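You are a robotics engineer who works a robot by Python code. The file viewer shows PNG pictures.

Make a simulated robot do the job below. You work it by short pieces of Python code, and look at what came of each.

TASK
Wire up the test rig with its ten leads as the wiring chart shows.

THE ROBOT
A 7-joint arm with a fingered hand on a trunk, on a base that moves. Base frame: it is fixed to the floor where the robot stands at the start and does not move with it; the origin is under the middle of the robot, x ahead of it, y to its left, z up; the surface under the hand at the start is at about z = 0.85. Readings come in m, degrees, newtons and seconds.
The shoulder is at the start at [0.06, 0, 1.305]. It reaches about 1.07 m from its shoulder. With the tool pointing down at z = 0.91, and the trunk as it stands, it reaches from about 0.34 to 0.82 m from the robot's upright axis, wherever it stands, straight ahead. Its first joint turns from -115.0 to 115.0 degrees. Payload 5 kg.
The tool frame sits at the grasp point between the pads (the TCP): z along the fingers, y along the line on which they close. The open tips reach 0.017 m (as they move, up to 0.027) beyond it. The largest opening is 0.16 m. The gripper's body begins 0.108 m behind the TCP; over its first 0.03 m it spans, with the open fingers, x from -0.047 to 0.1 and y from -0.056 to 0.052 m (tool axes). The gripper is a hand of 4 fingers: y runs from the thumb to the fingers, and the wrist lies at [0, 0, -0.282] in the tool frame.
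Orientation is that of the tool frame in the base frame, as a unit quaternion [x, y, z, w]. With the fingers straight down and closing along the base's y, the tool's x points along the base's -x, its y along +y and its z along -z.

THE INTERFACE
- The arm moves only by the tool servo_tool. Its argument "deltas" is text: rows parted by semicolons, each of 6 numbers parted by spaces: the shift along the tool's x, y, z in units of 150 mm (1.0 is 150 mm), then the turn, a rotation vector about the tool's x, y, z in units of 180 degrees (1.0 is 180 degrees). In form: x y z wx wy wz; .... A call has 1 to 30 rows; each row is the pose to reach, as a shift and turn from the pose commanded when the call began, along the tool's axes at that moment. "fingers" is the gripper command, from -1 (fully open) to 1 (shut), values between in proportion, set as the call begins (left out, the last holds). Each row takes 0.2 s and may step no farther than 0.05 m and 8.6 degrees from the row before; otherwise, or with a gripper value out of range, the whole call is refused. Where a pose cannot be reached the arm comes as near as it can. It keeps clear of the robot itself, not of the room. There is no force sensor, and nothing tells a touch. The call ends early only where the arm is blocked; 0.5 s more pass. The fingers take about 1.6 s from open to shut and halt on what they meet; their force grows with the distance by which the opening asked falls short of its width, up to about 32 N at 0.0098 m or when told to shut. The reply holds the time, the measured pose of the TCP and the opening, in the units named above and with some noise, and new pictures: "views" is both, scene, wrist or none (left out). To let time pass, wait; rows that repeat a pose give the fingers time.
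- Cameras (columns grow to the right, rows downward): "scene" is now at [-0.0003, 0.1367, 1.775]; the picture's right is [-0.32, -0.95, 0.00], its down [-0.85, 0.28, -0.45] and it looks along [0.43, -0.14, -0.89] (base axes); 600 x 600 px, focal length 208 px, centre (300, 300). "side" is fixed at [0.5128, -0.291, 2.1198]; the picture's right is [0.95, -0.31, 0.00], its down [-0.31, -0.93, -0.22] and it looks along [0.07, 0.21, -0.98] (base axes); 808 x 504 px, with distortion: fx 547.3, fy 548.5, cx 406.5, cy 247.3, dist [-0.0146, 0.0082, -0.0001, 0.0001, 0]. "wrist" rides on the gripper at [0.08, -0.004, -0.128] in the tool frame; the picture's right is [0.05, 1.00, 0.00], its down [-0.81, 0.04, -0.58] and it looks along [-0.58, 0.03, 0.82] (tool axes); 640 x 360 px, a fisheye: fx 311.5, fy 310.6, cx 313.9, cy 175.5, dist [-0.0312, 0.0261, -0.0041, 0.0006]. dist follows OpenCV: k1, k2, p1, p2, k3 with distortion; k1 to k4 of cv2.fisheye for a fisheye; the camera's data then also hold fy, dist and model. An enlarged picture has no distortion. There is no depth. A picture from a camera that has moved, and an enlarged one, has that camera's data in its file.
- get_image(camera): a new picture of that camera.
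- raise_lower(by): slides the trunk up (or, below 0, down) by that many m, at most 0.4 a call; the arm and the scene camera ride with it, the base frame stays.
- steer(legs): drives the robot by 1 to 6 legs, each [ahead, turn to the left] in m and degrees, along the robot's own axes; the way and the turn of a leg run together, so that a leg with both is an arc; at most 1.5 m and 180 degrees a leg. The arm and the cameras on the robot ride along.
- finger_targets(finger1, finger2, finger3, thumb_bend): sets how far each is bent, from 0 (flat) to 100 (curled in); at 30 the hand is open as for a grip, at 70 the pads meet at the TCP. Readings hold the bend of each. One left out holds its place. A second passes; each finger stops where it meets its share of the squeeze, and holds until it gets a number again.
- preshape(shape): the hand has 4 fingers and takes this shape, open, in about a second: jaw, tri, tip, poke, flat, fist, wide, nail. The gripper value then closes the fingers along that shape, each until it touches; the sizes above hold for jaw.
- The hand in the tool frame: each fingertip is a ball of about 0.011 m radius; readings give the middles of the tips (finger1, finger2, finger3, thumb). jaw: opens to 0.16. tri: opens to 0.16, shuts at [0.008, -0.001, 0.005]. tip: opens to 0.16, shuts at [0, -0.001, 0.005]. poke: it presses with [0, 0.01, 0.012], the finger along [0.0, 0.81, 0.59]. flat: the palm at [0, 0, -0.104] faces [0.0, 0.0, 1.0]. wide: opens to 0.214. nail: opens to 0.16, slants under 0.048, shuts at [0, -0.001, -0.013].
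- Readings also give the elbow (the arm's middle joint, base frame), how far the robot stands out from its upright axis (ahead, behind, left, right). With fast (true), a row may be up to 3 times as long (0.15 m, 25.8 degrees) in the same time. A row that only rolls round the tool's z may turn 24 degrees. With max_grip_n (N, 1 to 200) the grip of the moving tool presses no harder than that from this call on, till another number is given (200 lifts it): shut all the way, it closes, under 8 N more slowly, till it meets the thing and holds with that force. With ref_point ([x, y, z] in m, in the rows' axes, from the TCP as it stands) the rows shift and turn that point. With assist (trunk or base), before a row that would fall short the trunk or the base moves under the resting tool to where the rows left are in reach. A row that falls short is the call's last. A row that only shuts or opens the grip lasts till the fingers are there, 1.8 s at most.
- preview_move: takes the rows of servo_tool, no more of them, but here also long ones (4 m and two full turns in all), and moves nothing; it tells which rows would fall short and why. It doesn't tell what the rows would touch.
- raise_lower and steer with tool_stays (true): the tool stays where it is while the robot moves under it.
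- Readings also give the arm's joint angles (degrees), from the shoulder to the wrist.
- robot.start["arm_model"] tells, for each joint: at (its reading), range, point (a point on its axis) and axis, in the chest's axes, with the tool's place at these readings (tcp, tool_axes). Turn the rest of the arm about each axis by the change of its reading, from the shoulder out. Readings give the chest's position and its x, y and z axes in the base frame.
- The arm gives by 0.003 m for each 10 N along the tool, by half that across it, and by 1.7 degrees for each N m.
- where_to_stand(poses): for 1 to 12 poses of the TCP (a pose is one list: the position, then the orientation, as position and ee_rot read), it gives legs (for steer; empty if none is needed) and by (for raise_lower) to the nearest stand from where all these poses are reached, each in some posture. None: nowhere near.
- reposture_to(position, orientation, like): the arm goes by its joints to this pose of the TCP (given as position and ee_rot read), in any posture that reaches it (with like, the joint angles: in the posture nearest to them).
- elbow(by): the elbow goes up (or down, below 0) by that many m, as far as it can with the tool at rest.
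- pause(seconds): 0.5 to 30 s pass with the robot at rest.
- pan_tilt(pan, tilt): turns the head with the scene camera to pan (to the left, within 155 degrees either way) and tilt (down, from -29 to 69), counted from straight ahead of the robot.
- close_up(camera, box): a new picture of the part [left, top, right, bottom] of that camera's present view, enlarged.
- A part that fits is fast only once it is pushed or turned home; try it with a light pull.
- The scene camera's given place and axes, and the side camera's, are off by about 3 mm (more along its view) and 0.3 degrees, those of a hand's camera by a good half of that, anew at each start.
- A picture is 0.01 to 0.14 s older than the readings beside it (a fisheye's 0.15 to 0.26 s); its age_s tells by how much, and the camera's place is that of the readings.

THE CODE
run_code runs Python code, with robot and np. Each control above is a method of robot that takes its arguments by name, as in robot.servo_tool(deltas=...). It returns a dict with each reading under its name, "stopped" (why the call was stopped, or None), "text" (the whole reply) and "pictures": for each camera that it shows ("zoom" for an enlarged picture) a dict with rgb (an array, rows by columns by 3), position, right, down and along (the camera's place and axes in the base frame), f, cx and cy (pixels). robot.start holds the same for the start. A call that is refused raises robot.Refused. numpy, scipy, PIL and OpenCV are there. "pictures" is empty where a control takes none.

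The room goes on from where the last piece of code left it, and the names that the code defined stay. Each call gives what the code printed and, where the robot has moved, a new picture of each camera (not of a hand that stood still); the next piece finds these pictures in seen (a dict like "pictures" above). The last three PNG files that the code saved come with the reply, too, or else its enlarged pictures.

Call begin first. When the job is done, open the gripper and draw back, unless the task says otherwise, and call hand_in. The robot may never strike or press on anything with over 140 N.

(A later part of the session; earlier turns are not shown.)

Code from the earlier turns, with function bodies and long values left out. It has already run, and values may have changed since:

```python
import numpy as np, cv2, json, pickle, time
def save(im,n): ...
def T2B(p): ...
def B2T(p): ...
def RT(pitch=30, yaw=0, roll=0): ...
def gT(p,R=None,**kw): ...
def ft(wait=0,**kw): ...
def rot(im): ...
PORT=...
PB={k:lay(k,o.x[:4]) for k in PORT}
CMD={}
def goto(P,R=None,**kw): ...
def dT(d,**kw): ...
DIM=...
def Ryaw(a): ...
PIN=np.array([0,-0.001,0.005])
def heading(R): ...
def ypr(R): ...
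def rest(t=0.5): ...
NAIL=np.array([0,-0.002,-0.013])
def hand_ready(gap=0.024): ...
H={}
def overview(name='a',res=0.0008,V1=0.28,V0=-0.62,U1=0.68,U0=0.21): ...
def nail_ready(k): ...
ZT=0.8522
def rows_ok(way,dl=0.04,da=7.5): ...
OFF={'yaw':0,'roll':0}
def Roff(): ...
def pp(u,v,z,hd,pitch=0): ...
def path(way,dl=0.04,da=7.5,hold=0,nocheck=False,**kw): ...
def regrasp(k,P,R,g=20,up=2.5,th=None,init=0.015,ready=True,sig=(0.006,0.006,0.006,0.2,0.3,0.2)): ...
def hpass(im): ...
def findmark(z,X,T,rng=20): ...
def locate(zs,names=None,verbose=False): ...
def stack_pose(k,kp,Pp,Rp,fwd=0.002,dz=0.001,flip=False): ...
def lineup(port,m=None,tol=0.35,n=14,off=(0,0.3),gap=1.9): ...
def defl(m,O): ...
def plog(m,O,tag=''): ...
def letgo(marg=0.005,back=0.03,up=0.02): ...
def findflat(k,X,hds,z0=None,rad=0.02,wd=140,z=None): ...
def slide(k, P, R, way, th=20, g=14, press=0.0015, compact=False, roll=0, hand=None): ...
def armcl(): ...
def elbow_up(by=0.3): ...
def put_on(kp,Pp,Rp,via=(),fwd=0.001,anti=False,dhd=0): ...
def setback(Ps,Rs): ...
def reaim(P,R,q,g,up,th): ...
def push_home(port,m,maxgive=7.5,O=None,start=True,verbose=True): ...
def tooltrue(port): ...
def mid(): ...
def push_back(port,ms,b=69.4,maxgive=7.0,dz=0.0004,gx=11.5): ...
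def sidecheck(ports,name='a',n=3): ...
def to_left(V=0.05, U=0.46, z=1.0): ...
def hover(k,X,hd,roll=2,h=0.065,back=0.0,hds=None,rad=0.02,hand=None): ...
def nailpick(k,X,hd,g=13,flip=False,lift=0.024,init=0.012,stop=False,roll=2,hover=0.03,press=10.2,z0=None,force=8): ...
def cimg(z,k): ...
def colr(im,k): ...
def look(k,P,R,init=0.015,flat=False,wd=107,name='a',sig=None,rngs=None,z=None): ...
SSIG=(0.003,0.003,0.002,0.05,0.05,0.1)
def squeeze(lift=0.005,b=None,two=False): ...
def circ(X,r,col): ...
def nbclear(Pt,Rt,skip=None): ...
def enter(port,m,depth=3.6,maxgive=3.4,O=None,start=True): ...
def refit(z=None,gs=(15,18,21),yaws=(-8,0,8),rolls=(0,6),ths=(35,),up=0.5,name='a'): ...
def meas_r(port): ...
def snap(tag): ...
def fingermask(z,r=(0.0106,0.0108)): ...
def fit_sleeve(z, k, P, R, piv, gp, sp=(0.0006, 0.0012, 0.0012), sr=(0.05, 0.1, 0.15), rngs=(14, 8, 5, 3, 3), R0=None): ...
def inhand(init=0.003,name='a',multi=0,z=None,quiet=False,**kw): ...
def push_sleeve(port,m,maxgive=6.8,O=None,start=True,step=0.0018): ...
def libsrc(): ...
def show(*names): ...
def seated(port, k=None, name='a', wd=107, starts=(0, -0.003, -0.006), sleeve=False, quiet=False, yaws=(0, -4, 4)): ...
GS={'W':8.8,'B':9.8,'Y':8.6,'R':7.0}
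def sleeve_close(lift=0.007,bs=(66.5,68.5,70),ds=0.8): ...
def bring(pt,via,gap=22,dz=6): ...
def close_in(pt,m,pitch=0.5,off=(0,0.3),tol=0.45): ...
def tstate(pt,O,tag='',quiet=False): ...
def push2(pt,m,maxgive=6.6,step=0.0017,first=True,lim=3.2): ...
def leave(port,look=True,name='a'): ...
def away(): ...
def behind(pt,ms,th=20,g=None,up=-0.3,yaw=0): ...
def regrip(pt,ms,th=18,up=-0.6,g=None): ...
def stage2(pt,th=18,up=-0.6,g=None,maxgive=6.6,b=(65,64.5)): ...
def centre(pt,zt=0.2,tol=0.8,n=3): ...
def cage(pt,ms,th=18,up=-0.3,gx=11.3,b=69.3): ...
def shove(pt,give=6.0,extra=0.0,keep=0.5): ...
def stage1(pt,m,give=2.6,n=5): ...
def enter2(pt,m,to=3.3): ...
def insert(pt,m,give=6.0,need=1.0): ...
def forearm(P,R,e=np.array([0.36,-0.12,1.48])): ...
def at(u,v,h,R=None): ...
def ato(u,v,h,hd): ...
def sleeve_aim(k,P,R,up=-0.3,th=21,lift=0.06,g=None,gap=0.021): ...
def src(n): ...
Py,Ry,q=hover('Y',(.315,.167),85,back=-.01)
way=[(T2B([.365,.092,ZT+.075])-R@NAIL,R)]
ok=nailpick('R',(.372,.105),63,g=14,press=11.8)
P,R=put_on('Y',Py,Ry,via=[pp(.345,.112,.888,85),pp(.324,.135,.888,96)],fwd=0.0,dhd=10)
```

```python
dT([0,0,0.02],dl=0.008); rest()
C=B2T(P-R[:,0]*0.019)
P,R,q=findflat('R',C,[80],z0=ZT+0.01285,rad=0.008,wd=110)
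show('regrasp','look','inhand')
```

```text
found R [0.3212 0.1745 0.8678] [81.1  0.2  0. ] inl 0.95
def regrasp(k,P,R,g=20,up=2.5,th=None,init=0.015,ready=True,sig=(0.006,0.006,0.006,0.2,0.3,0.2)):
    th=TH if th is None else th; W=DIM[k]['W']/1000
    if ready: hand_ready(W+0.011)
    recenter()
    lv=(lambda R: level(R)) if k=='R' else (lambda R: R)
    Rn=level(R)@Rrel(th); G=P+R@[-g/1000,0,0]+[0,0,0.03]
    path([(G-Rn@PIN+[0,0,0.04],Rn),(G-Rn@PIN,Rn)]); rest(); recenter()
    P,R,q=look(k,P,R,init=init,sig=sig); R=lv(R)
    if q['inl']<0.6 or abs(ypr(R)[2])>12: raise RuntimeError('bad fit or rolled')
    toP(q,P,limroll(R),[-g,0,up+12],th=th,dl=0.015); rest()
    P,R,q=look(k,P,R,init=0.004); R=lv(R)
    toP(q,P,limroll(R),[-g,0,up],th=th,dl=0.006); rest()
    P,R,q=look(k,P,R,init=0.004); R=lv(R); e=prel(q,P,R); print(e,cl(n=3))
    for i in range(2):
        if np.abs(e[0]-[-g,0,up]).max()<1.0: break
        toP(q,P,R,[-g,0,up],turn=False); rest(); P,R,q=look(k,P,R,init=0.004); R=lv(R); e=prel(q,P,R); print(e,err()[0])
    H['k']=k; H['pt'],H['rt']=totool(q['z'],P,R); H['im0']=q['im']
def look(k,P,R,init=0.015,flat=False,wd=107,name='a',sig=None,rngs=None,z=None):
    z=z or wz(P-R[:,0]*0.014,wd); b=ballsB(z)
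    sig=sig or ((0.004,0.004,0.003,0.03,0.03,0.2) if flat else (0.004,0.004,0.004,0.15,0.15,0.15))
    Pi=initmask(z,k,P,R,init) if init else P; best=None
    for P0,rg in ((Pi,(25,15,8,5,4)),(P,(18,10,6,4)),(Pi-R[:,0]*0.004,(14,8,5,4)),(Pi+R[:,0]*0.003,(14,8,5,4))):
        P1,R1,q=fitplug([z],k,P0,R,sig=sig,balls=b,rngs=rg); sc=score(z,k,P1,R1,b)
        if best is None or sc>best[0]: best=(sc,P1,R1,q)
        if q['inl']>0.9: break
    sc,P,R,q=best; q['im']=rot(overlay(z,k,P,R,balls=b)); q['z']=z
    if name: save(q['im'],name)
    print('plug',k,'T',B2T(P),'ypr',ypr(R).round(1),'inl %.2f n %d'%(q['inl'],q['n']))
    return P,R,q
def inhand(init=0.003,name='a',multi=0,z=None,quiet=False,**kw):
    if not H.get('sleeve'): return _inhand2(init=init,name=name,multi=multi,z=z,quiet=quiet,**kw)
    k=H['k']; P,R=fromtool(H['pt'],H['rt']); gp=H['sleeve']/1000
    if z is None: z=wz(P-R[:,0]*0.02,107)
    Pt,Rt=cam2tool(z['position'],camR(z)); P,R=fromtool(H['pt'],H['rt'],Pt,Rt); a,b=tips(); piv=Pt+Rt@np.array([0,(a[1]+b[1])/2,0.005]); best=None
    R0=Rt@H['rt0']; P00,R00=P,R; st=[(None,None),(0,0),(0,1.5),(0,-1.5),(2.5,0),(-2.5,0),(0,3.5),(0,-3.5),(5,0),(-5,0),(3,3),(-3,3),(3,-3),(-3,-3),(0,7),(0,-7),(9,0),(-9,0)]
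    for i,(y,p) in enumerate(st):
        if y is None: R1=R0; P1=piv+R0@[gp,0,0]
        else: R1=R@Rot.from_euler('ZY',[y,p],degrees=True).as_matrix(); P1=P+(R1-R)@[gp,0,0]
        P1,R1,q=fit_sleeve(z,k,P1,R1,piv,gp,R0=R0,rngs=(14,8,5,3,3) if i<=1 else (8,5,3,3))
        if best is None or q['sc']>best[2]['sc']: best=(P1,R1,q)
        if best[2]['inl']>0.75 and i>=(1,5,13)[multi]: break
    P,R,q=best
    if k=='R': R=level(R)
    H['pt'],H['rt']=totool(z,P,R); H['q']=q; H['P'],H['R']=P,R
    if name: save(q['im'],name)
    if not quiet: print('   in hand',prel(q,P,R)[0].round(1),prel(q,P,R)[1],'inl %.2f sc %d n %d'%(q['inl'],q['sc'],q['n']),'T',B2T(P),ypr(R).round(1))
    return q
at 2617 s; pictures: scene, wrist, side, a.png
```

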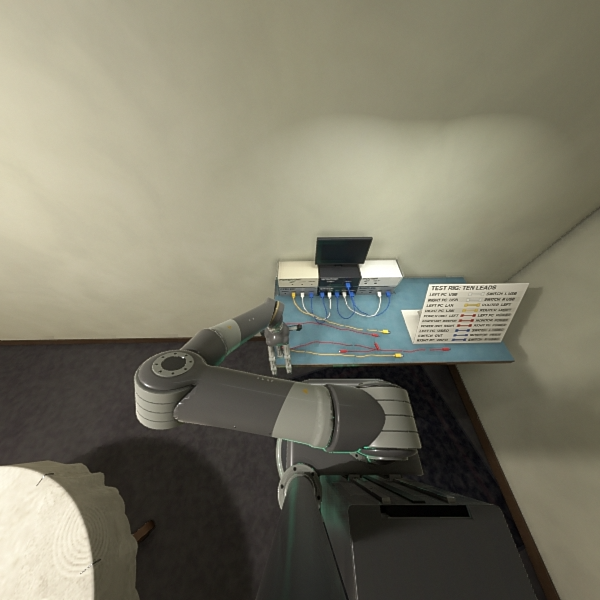

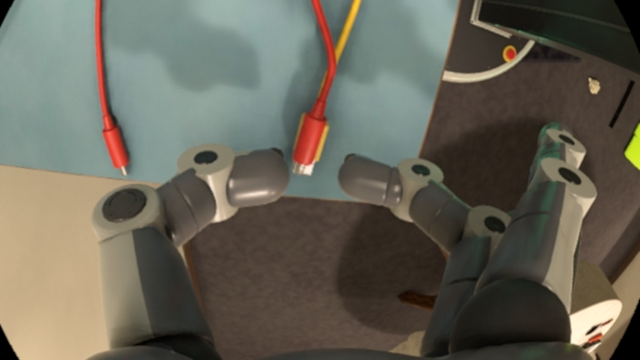

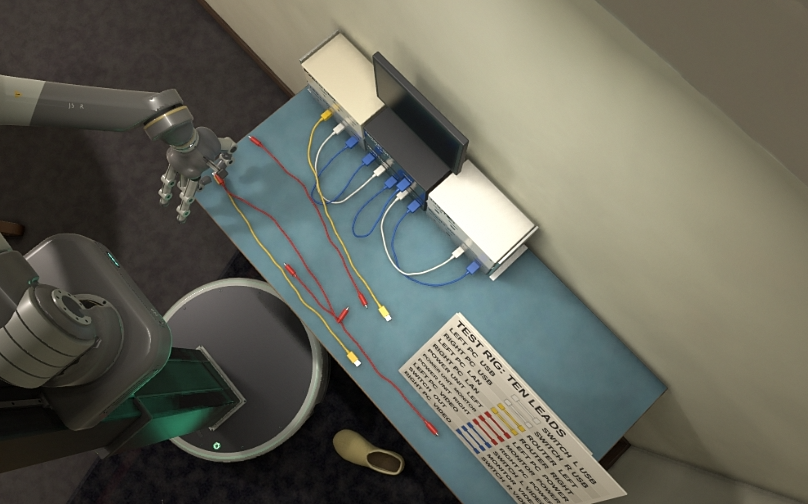

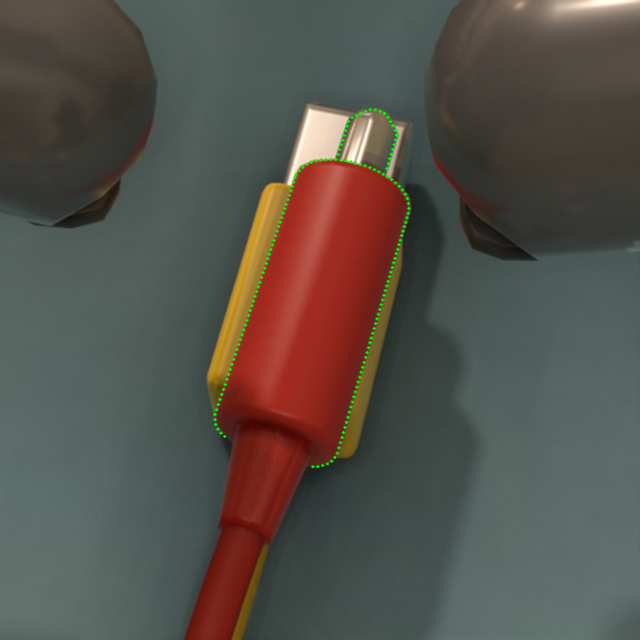

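```python
show('cimg','search','parts')
z=q['z']; im=cv2.resize(q['im'][90:560,190:440],None,fx=2.2,fy=2.2,interpolation=cv2.INTER_CUBIC)
c=rot(np.clip(cimg(z,'R')+60,0,255).astype(np.uint8)); c=cv2.resize(c[90:560,190:440],None,fx=2.2,fy=2.2,interpolation=cv2.INTER_CUBIC)
save(np.hstack([im,np.dstack([c]*3)]),'a')
```

```text
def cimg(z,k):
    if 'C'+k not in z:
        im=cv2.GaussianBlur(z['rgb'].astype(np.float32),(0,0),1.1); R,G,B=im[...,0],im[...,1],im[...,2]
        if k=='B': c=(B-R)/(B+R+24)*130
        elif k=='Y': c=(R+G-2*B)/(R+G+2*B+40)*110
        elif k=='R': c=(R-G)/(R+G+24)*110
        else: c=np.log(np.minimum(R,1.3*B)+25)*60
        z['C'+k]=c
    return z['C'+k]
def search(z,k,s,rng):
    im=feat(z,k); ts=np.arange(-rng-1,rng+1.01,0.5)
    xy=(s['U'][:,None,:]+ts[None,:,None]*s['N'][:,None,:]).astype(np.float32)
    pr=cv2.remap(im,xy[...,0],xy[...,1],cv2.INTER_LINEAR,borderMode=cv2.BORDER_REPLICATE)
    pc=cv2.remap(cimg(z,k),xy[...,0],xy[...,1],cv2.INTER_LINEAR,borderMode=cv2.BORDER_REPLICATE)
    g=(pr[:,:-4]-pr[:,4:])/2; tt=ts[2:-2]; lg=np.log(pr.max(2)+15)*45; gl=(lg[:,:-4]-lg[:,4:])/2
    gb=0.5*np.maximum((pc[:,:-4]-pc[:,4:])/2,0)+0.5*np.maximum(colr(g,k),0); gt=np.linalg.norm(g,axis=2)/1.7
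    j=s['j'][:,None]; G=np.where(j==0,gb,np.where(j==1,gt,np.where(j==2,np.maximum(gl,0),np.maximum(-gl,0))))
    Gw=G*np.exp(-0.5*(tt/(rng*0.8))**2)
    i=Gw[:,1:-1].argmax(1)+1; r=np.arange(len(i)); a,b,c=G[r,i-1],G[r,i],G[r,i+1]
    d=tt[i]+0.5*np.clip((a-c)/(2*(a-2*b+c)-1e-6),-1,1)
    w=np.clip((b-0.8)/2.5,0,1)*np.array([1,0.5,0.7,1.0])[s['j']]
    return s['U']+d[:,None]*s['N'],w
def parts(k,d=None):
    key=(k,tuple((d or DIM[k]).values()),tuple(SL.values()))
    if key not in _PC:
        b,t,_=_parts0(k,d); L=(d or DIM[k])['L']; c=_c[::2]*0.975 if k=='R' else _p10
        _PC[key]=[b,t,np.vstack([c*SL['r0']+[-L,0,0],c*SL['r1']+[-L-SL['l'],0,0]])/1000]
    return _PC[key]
at 2617 s; pictures: a.png
```

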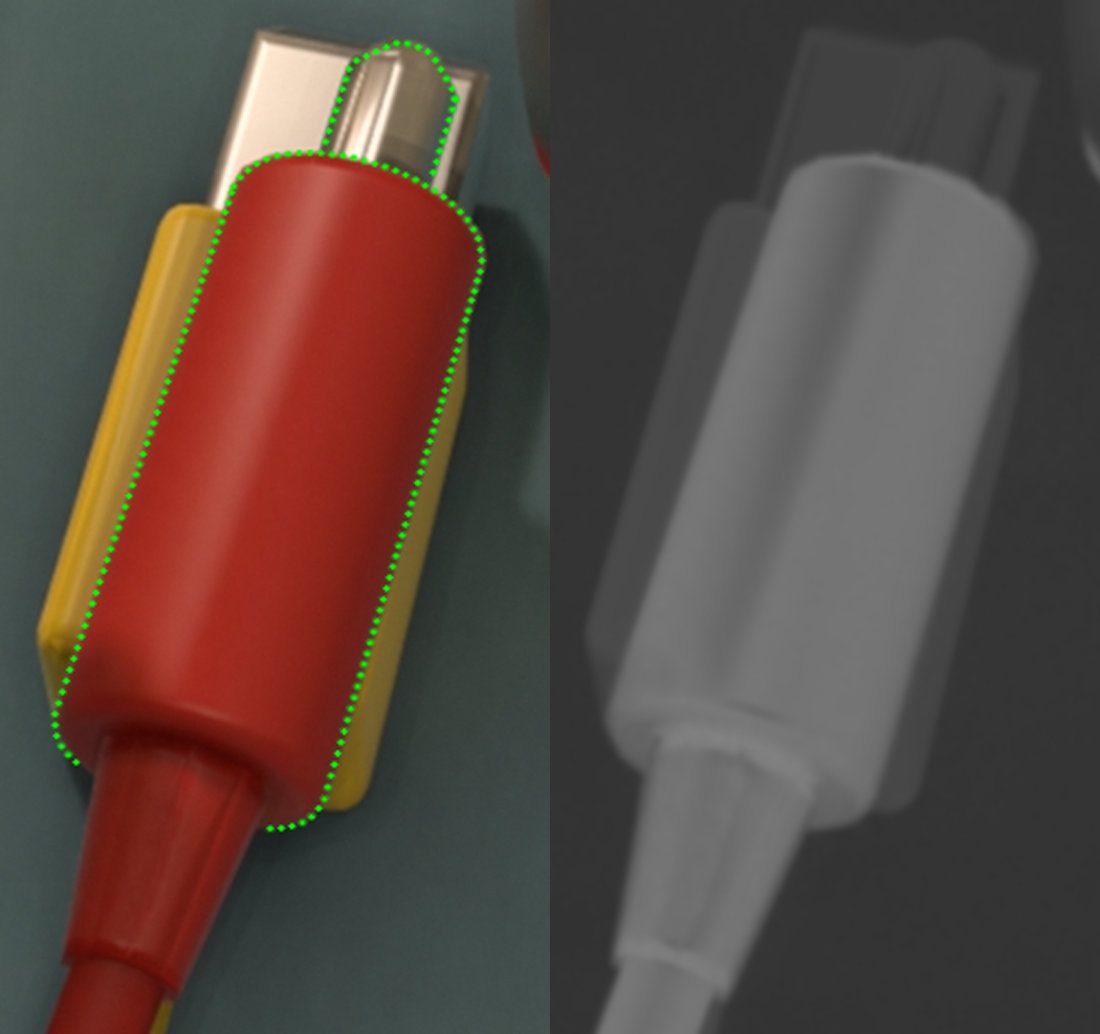

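```python
open('lib65.py','w').write('''
ZF={'z':None}
if '_look0' not in globals(): _look0=look
def look(k,P,R,**kw):
    P,R,q=_look0(k,P,R,**kw)
    if ZF['z'] is not None:
        C=P-R[:,0]*DIM[k]['L']/2000; c=np.array(q['z']['position']); s=(ZF['z']-c[2])/(C[2]-c[2]); d=(s-1)*(C-c); P=P+d; print('    pinned by',(B2T(d)*1000).round(1))
    return P,R,q
def red_aim(P,R,th=21,up=-0.3,lift=0.05,gap=0.02,z=0.8716):
    OFF['yaw']=OFF['roll']=0; H['sleeve']=0
    if lift: dT([0,0,lift],dl=0.02)
    hand_ready(gap); ZF['z']=z
    try: regrasp('R',P,R,g=DIM['R']['L']+GS['R'],up=up,th=th,init=0.006,sig=SSIG,ready=False)
    finally: ZF['z']=None
''')
exec(open('lib65.py').read())
print(SSIG, B2T(np.array([1.,0,0])))
P=P+(0.8716-P[2])/(P[2]-q['z']['position'][2])*(P-np.array(q['z']['position'])); print(B2T(P))
red_aim(P,Ryaw(heading(R)),lift=0.04)
```

```text
(0.003, 0.003, 0.002, 0.05, 0.05, 0.1) [ 0.912  -0.4103  0.    ]
[0.3215 0.1724 0.8716]
hand [0.0, 65.0, 100.0, 65.0] (array([0.    , 0.0212, 0.007 ]), array([ 0.0004, -0.0232,  0.0035]))
plug R T [0.3207 0.1735 0.8708] ypr [81.3  0.6  0. ] inl 1.00 n 195
    pinned by [-0.1 -0.8  0.7]
plug R T [0.3223 0.1742 0.8706] ypr [81.2  0.3 -0. ] inl 0.99 n 185
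    pinned by [-0.2 -1.3  1. ]
plug R T [0.3223 0.174  0.8705] ypr [81.3  0.2 -0. ] inl 0.99 n 177
    pinned by [-0.2 -1.5  1. ]
(array([-34.0353,  -1.3969,   0.0802]), array([ 0. , 21. ,  0.2])) [(6.1, 'f2', 'table'), (8.1, 'th', 'table'), (49.6, 'f1', 'table')]
plug R T [0.3221 0.1746 0.8714] ypr [81.2  0.1 -0. ] inl 0.99 n 177
    pinned by [-0.  -0.2  0.1]
(array([-36.4427,  -0.5049,   0.9181]), array([ 0.1, 21. ,  0.2])) [ 0.5659 -0.5538  0.3798]
plug R T [0.3228 0.1732 0.8712] ypr [81.3  0.2 -0. ] inl 0.99 n 177
    pinned by [-0.1 -0.6  0.4]
(array([-33.9707,   0.7067,  -0.4256]), array([ 0.1, 21. ,  0.2])) [-0.1387 -0.4038 -0.4006]
at 2631 s; pictures: scene, wrist, side, a.png
```

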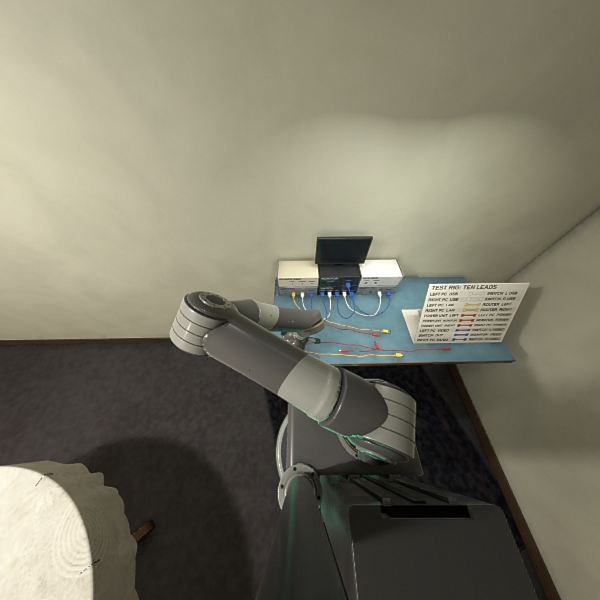

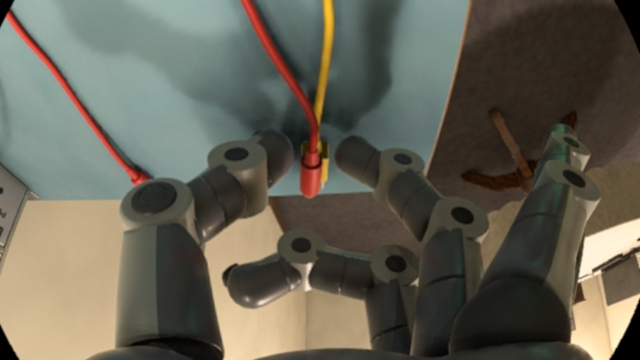

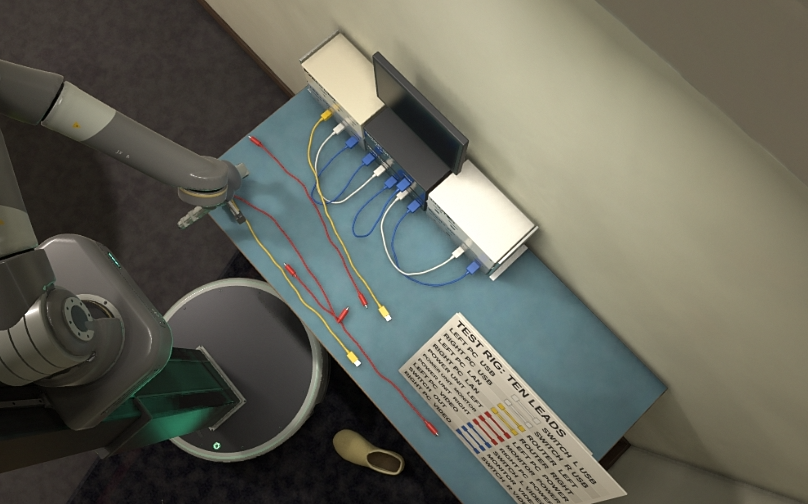

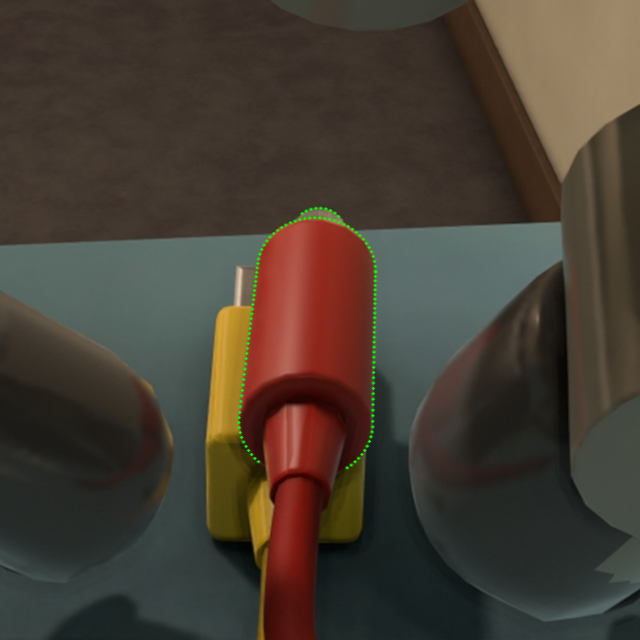

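```python
q=sleeve_close(ds=.8)
```

```text
d 24.0 24.0 [-0.3 10.8  7.7] [  0.2 -13.1   5.6]
   in hand [-35.7  -0.6  -0.4] [-0.2 21.4  0.3] inl 0.96 sc 174 n 158 T [0.3228 0.1766 0.8773] [81.3  0.6  0. ]
at 2637 s; pictures: scene, wrist, side, a.png
```

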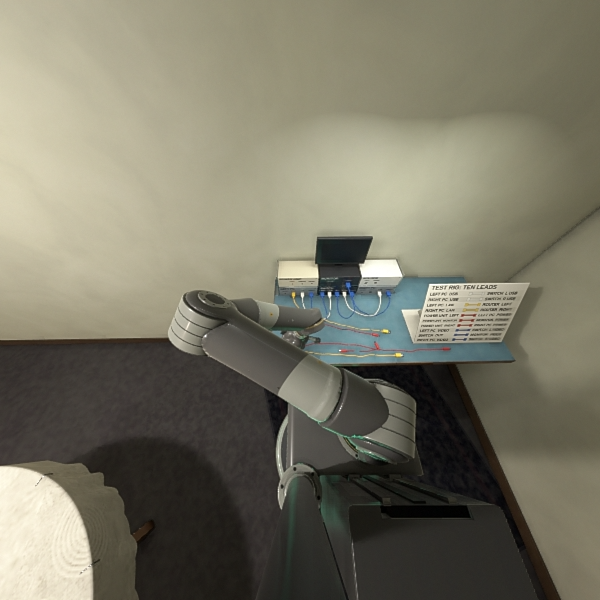

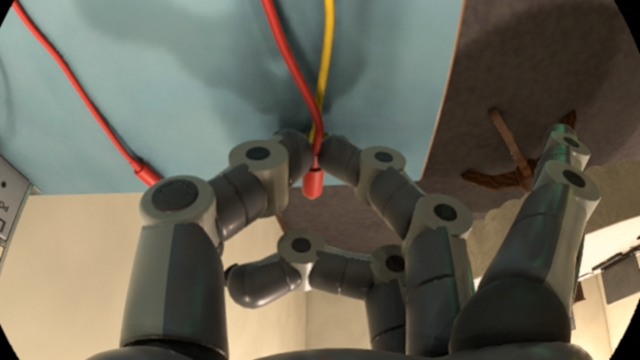

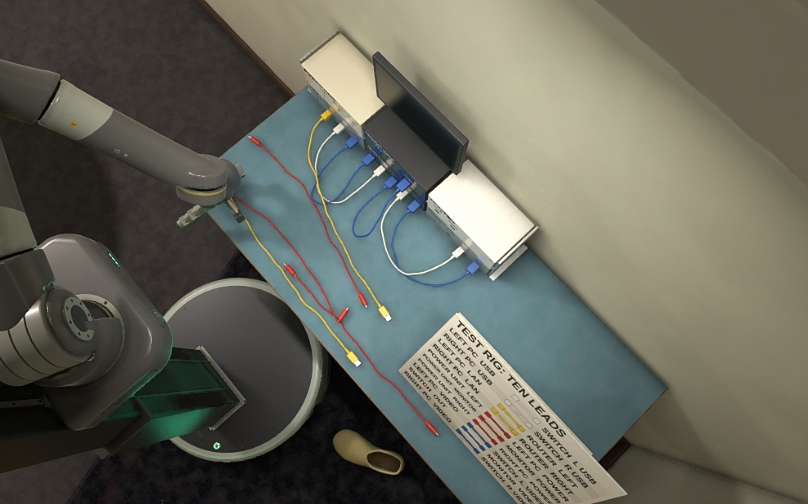

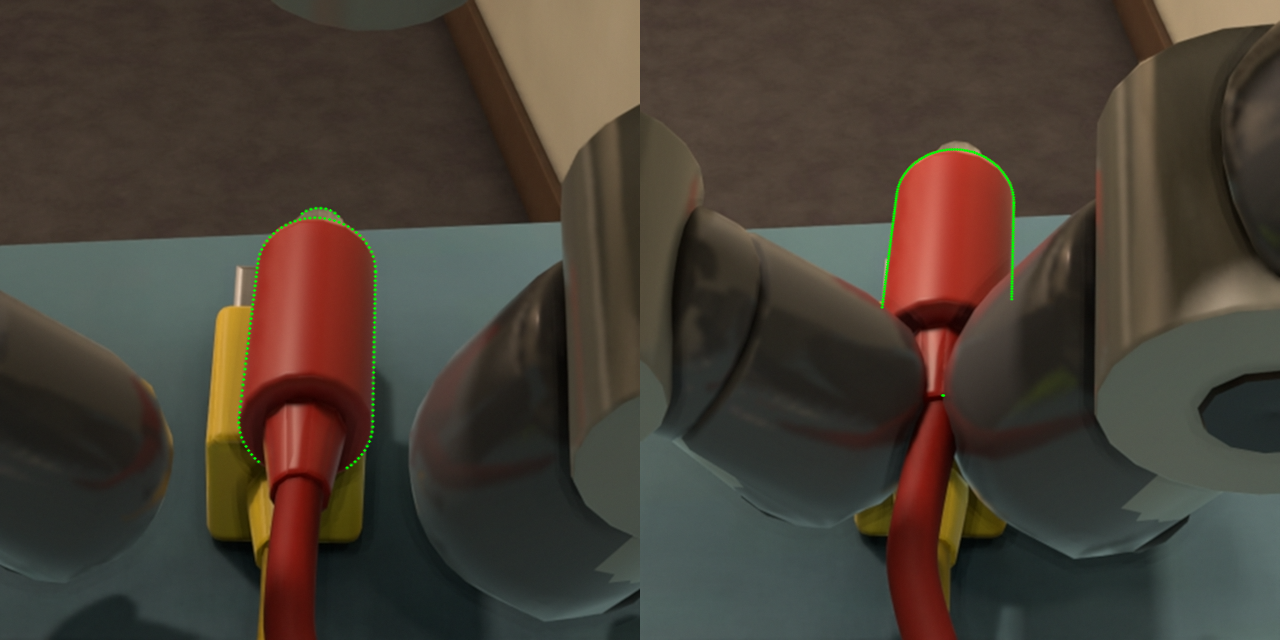

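```python
pt='LPC_POWER'
m=bring(pt,[pp(.324,.178,.915,82),pp(.40,.175,.935,60),pp(.48,.165,.935,30),pp(.55,.155,.91,5)])
```

```text
('elbow', [0.19, 0.23, 1.43], 'chart', 564, 'mon', 218)
LPC_POWER tip [-20.8  -1.    5.8] sh [-29.8  -1.    5.7] ypr [ 0.2 -0.  -0.1] | hand [-35.7  -0.6  -0. ] [-0.1 21.6  0.3] inl 0.95 n 22 e 3.2
at 2642 s; pictures: scene, wrist, side, a.png
```

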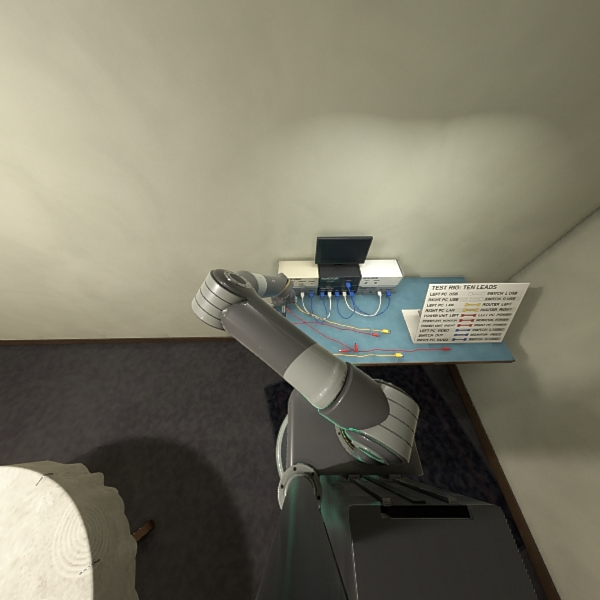

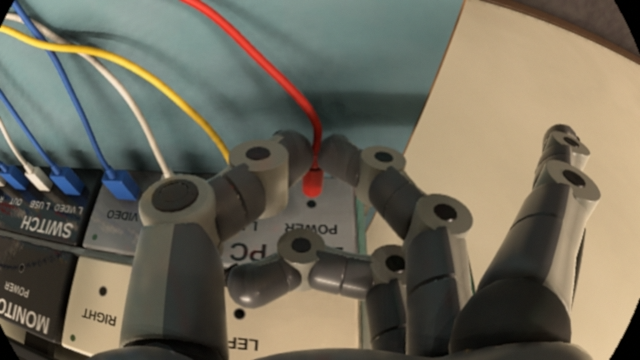

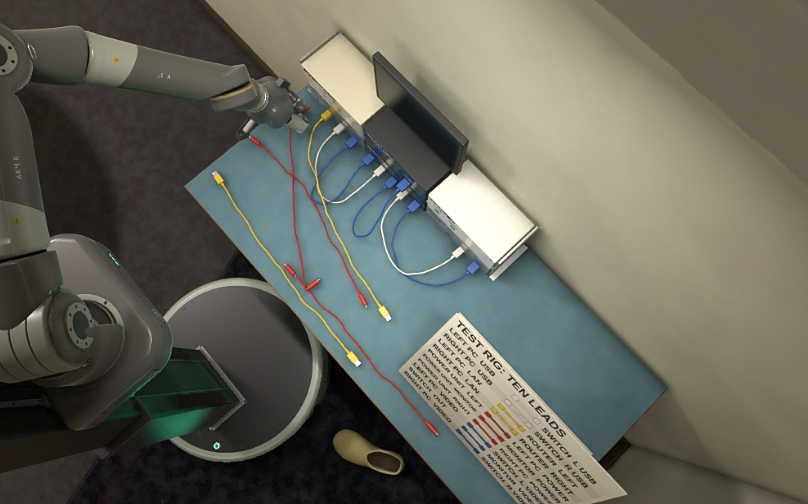

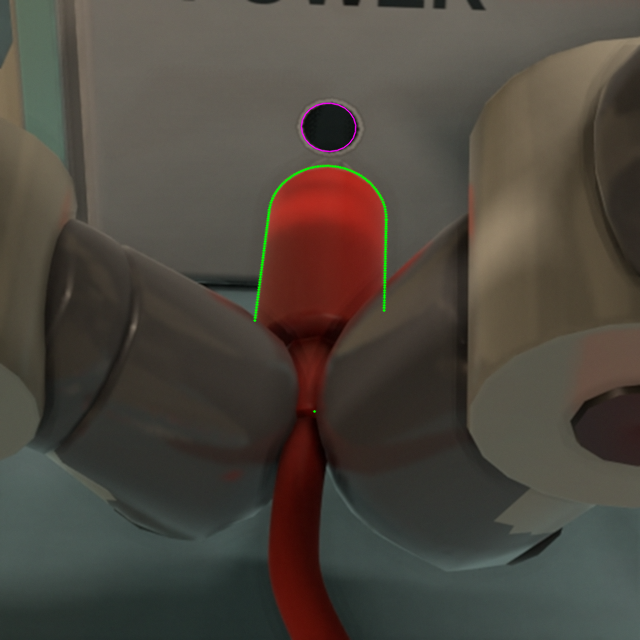

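```python
m=close_in(pt,m); sidecheck([pt,'LPC_LAN'],'c'); print(m['tip'],m['sh'] if 'sh' in m else '')
```

```text
LPC_POWER tip [-7.   0.7  0.4] sh [-16.    0.6   0.4] ypr [ 0.  -0.2  0. ] | hand [-35.7  -0.7   0. ] [ 0.  21.4  0.1] inl 0.94 n 21 e 3.6
lineup 2 [[-4.9, -0.2, 0.2], [-3.3, 0.1, -0.1]] [-0.2  0.3  0. ]
[(np.float64(19.6), 'th', 'LPC_LAN'), (np.float64(43.8), 'f2', 'LPC_LAN'), (np.float64(45.9), 'f3', 'LPC_LAN')]
[-3.2897  0.0788  0.1952] [-12.2895   0.1123   0.2422]
at 2646 s; pictures: scene, wrist, side, a.png, c.png
```

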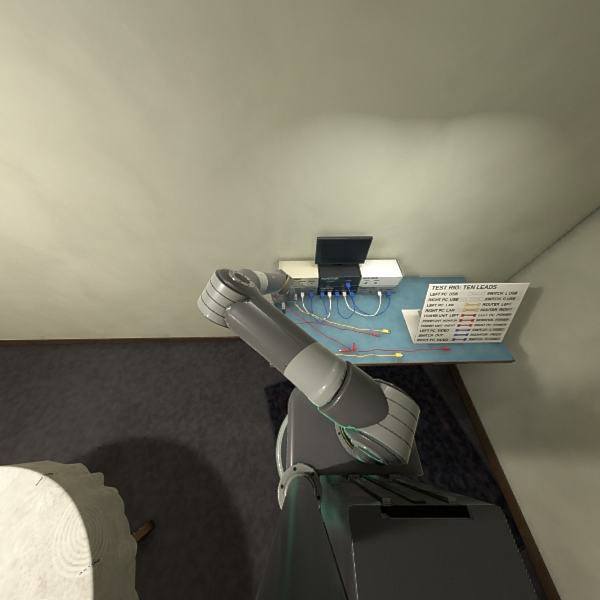

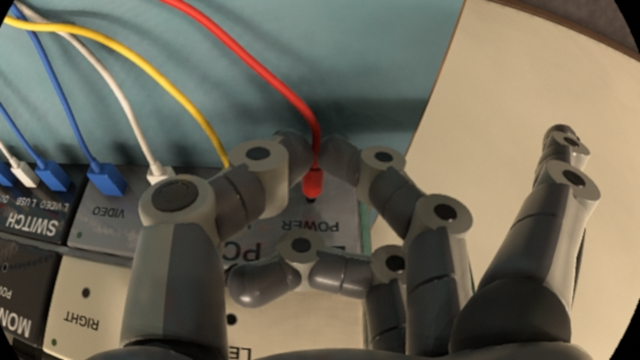

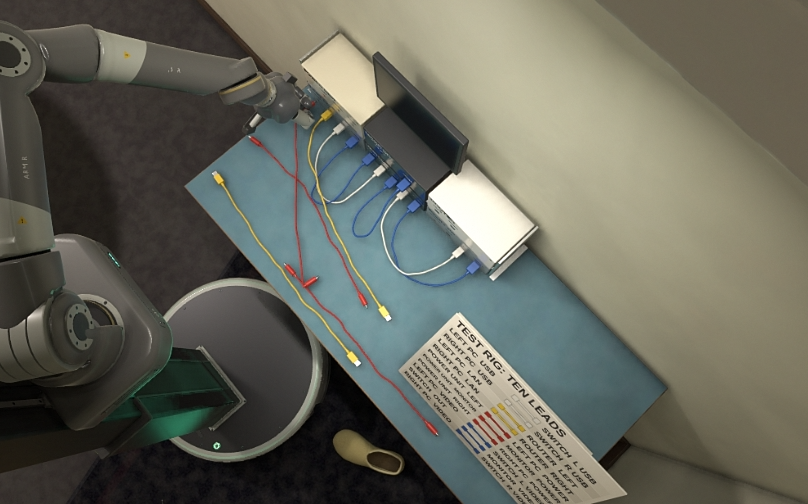

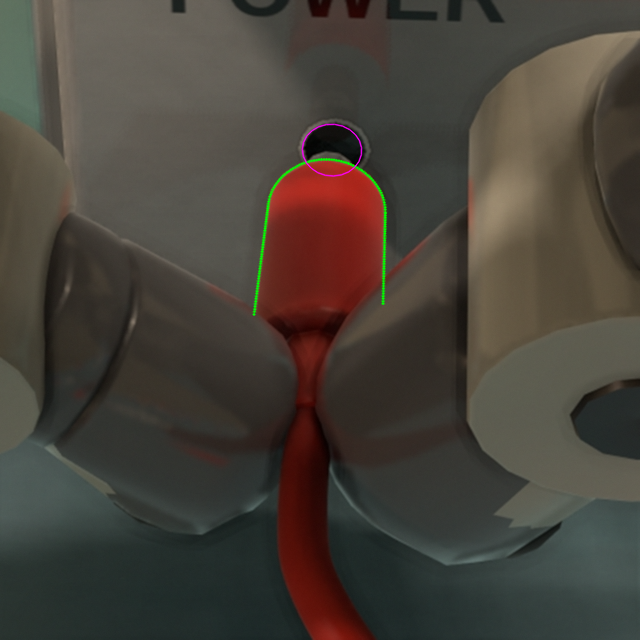

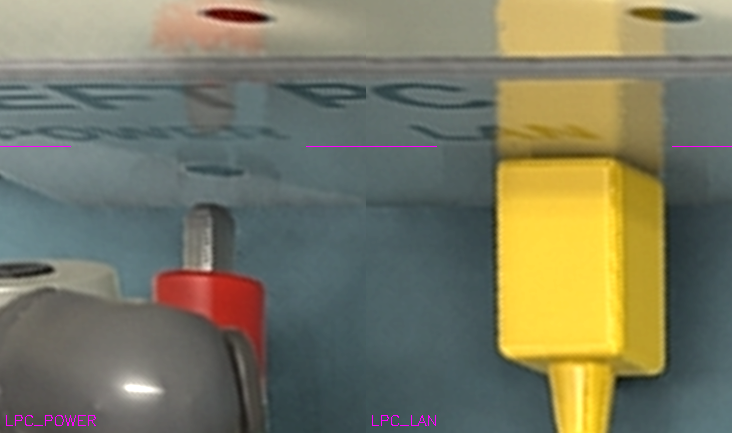

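```python
H['sleeve']=34.9
m=lineup(pt,off=(-0.35,0.45),tol=0.4)
ok=insert(pt,m); print(ok)
```

```text
lineup 8 [[-2.1, 0.5, 0.4], [-3.1, 0.5, 0.2], [-3.1, 0.4, 0.1]] [-0.  -1.1  0. ]
start pinch [-47.1  -0.4   0.2] mid [-46.4  -0.5  -1.3] give [-0.4  0.3  0.2] tips [10.8  7.7] [-13.1   5.6]
entered pinch [-42.1  -1.2   0.7] mid [-41.5  -1.3  -0.8] give [-1.4 -0.4  0.7] tips [10.8  7.7] [-13.1   5.6]
depth 1.9
before pinch [-42.1  -1.2   0.7] mid [-41.5  -1.3  -0.8] give [-1.4 -0.4  0.7] tips [10.8  7.7] [-13.1   5.6]
after 11.5 pinch [-35.5  -1.2   0.8] mid [-35.3  -1.7   0.1] give [ 0.2 -0.4  0.8] tips [10.8  7.7] [-13.9   3.7]
True
at 2657 s; pictures: scene, wrist, side, a.png
```

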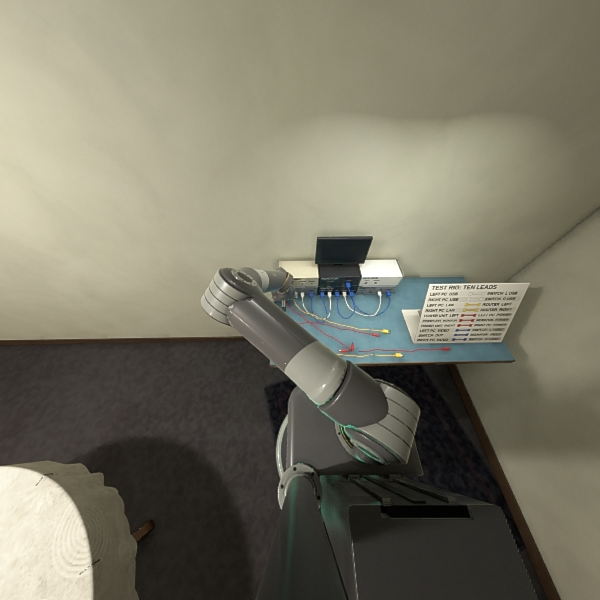

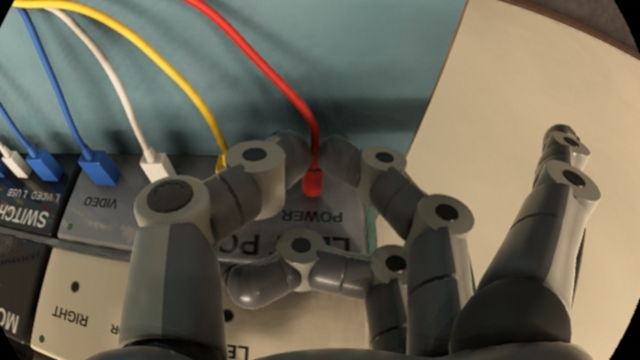

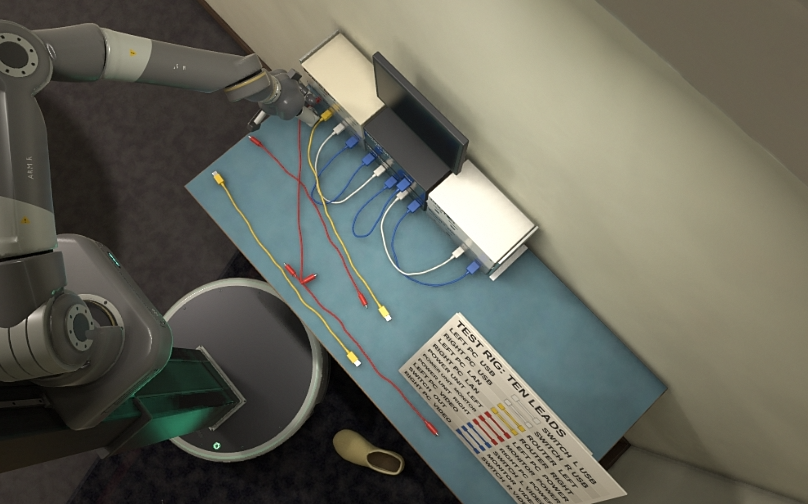

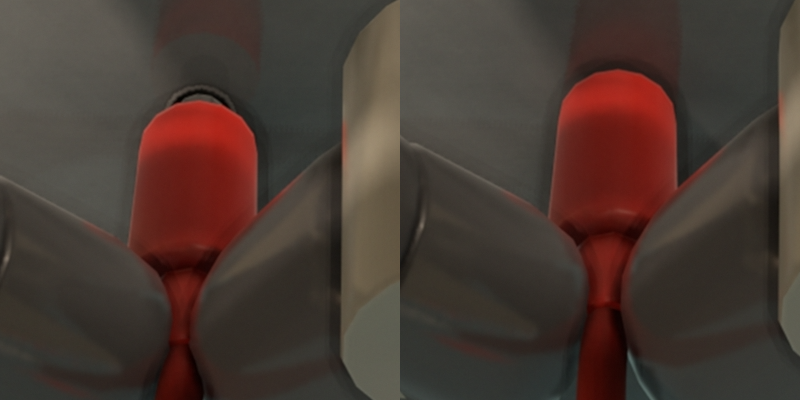

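```python
ms=leave(pt,name='a'); Ps0,Rs0=CMD['P'].copy(),CMD['R'].copy()
away(); dT([-0.06,0.03,0.03],dl=0.02); rest(); sidecheck([pt,'LPC_LAN','LPC_USB'],'c'); overview('b')
```

```text
LPC_POWER shoulder [-0.7 -0.3  0.3] [1.  4.1 0. ] hand [-40.5   0.2  14.1  -1.   25.1   0.2] inl 0.98
at 2664 s; pictures: scene, wrist, side, a.png, c.png, b.png
```

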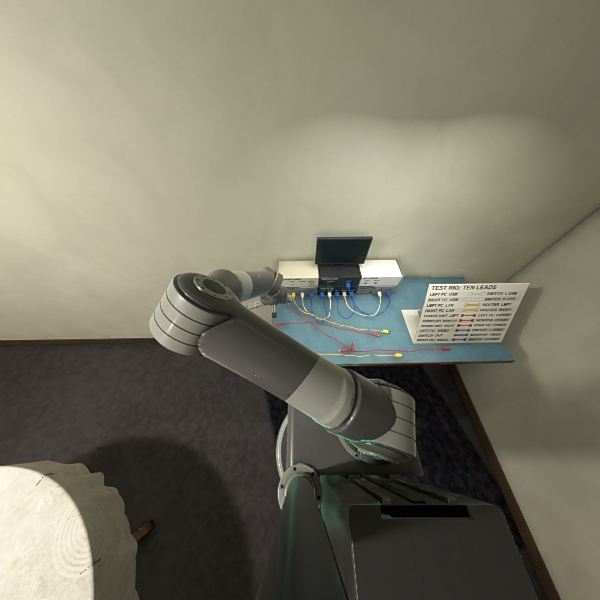

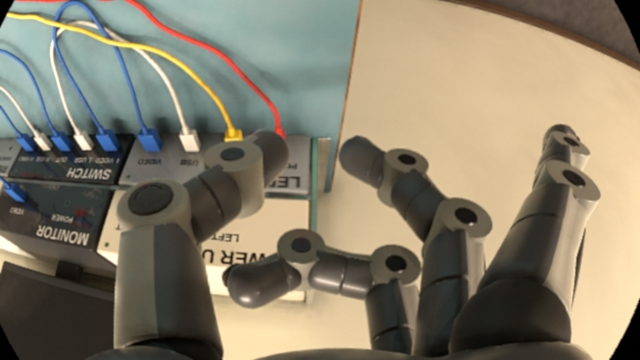

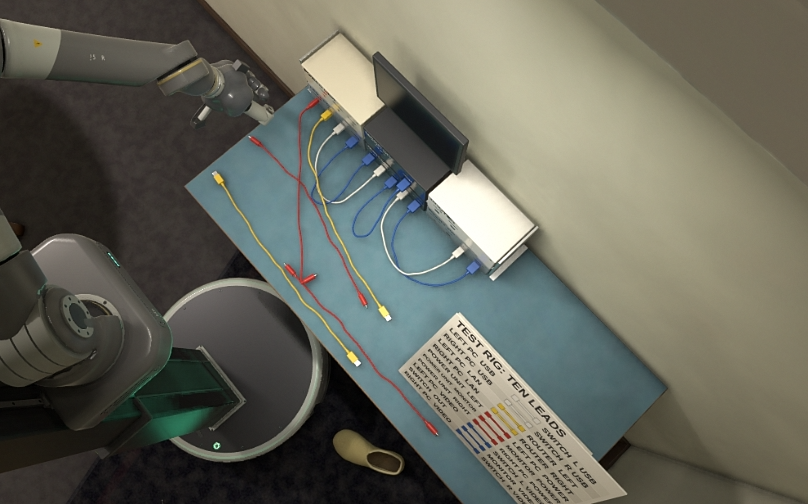

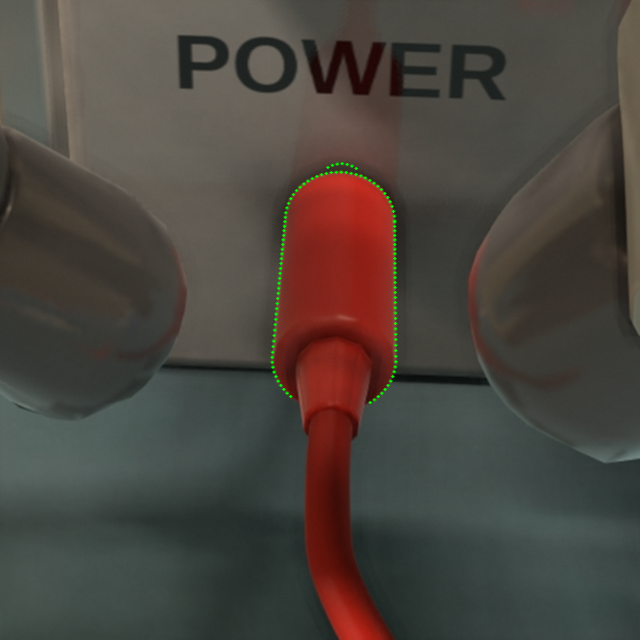

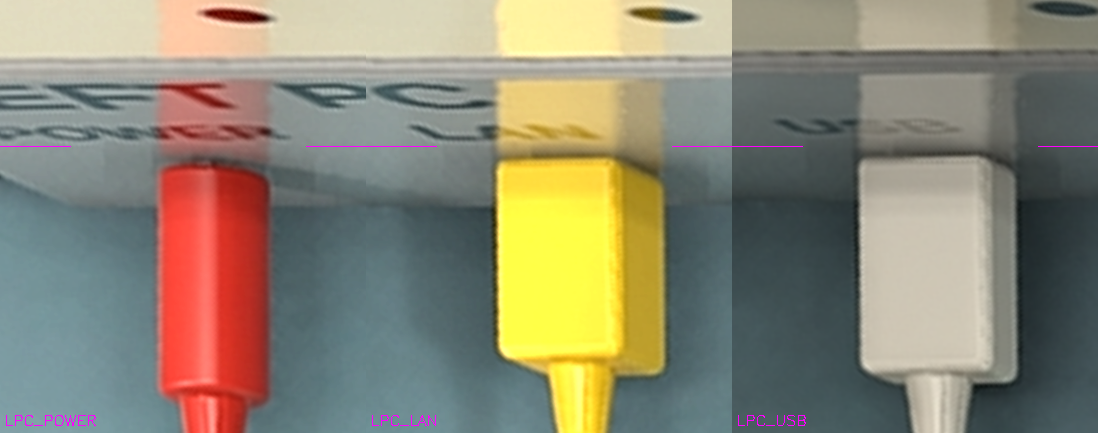

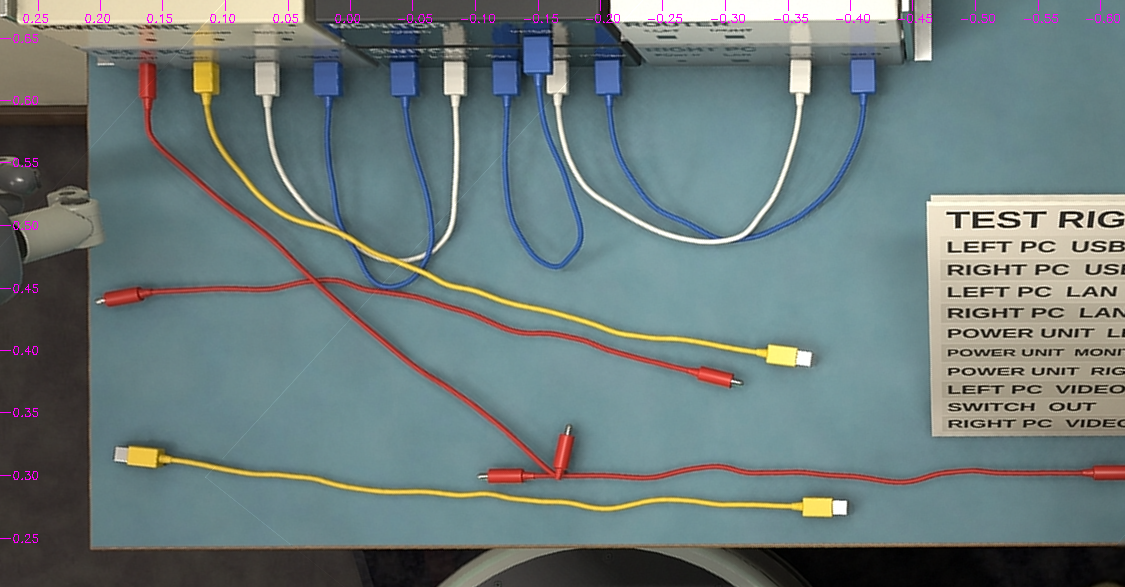

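```python
path([(Ps0+T2B([-0.02,0,0.04]),Rs0),(Ps0,Rs0)],dl=0.02); rest()
ms=seated(pt,starts=(-0.0005,-0.002)); 
def flat_ms(ms,pt):
    # aim by the socket's axis, not by the fitted tilt
    ms=dict(ms); ms['R']=Ryaw(0); ms['P']=PB[pt]+T2B([min(0,ms['sh'][0])/1000,0,0.0002]); ms['rel']=np.r_[ms['R'].T@(ms['Pt']+ms['Rt']@PIN-ms['P'])*1000,ms['rel'][3:]]; return ms
def cage2(pt,ms,th=21,up=-0.3,gx=10.3,b=69.8):
    k=PORT[pt][2]; g=DIM[k]['L']+gx
    for i in range(4):
        mf=flat_ms(ms,pt)
        if i and np.abs(mf['rel'][:3]-[-g,0,up]).max()<0.8+0.15*i: break
        goto(*behind(pt,mf,th=th,g=g,up=up),dl=0.005,hold=1); rest(); ms=seated(pt,starts=(ms['sh'][0]/1000,),yaws=(ms['ypr'][0],))
    ft(0.5,finger2=67,thumb_bend=67); ft(0.5,finger2=b,thumb_bend=b)
    Pt,Rt,z=tooltrue(pt); H['O']=B2T(Pt-CMD['P']); H['k']=k
    p,md,gv,z=tstate(pt,H['O'],'caged'); H['x0']=-(DIM[k]['L']+DIM[k]['l']+GS[k]+0.8)
    z=centre(pt); return ms,z
ms,z=cage2(pt,ms,gx=9.0); save(rot(z['rgb']),'b')
```

```text
LPC_POWER shoulder [-0.4 -0.4  0.1] [0.9 4.2 0. ] hand [-38.7  -0.1  14.1  -1.   25.1   0.2] inl 0.98
LPC_POWER shoulder [-0.8 -0.4  0.3] [1.  3.9 0. ] hand [-38.1   1.3  -2.5  -1.   24.8   0.2] inl 1.00
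LPC_POWER shoulder [-0.8 -0.3  0.5] [ 0.9  3.9 -0. ] hand [-35.2   0.3  -2.5  -1.   24.9  -0.3] inl 0.98
LPC_POWER shoulder [-0.7 -0.3  0.4] [ 1.   3.8 -0. ] hand [-37.1   1.3  -3.2  -1.   24.8   0.2] inl 1.00
caged pinch [-37.9   0.6  -0.3] mid [-37.8  -0.2  -0.1] give [ 0. -0. -0.] tips [12.5  5.9] [-16.1   3.8]
at 2673 s; pictures: scene, wrist, side, a.png, b.png
```

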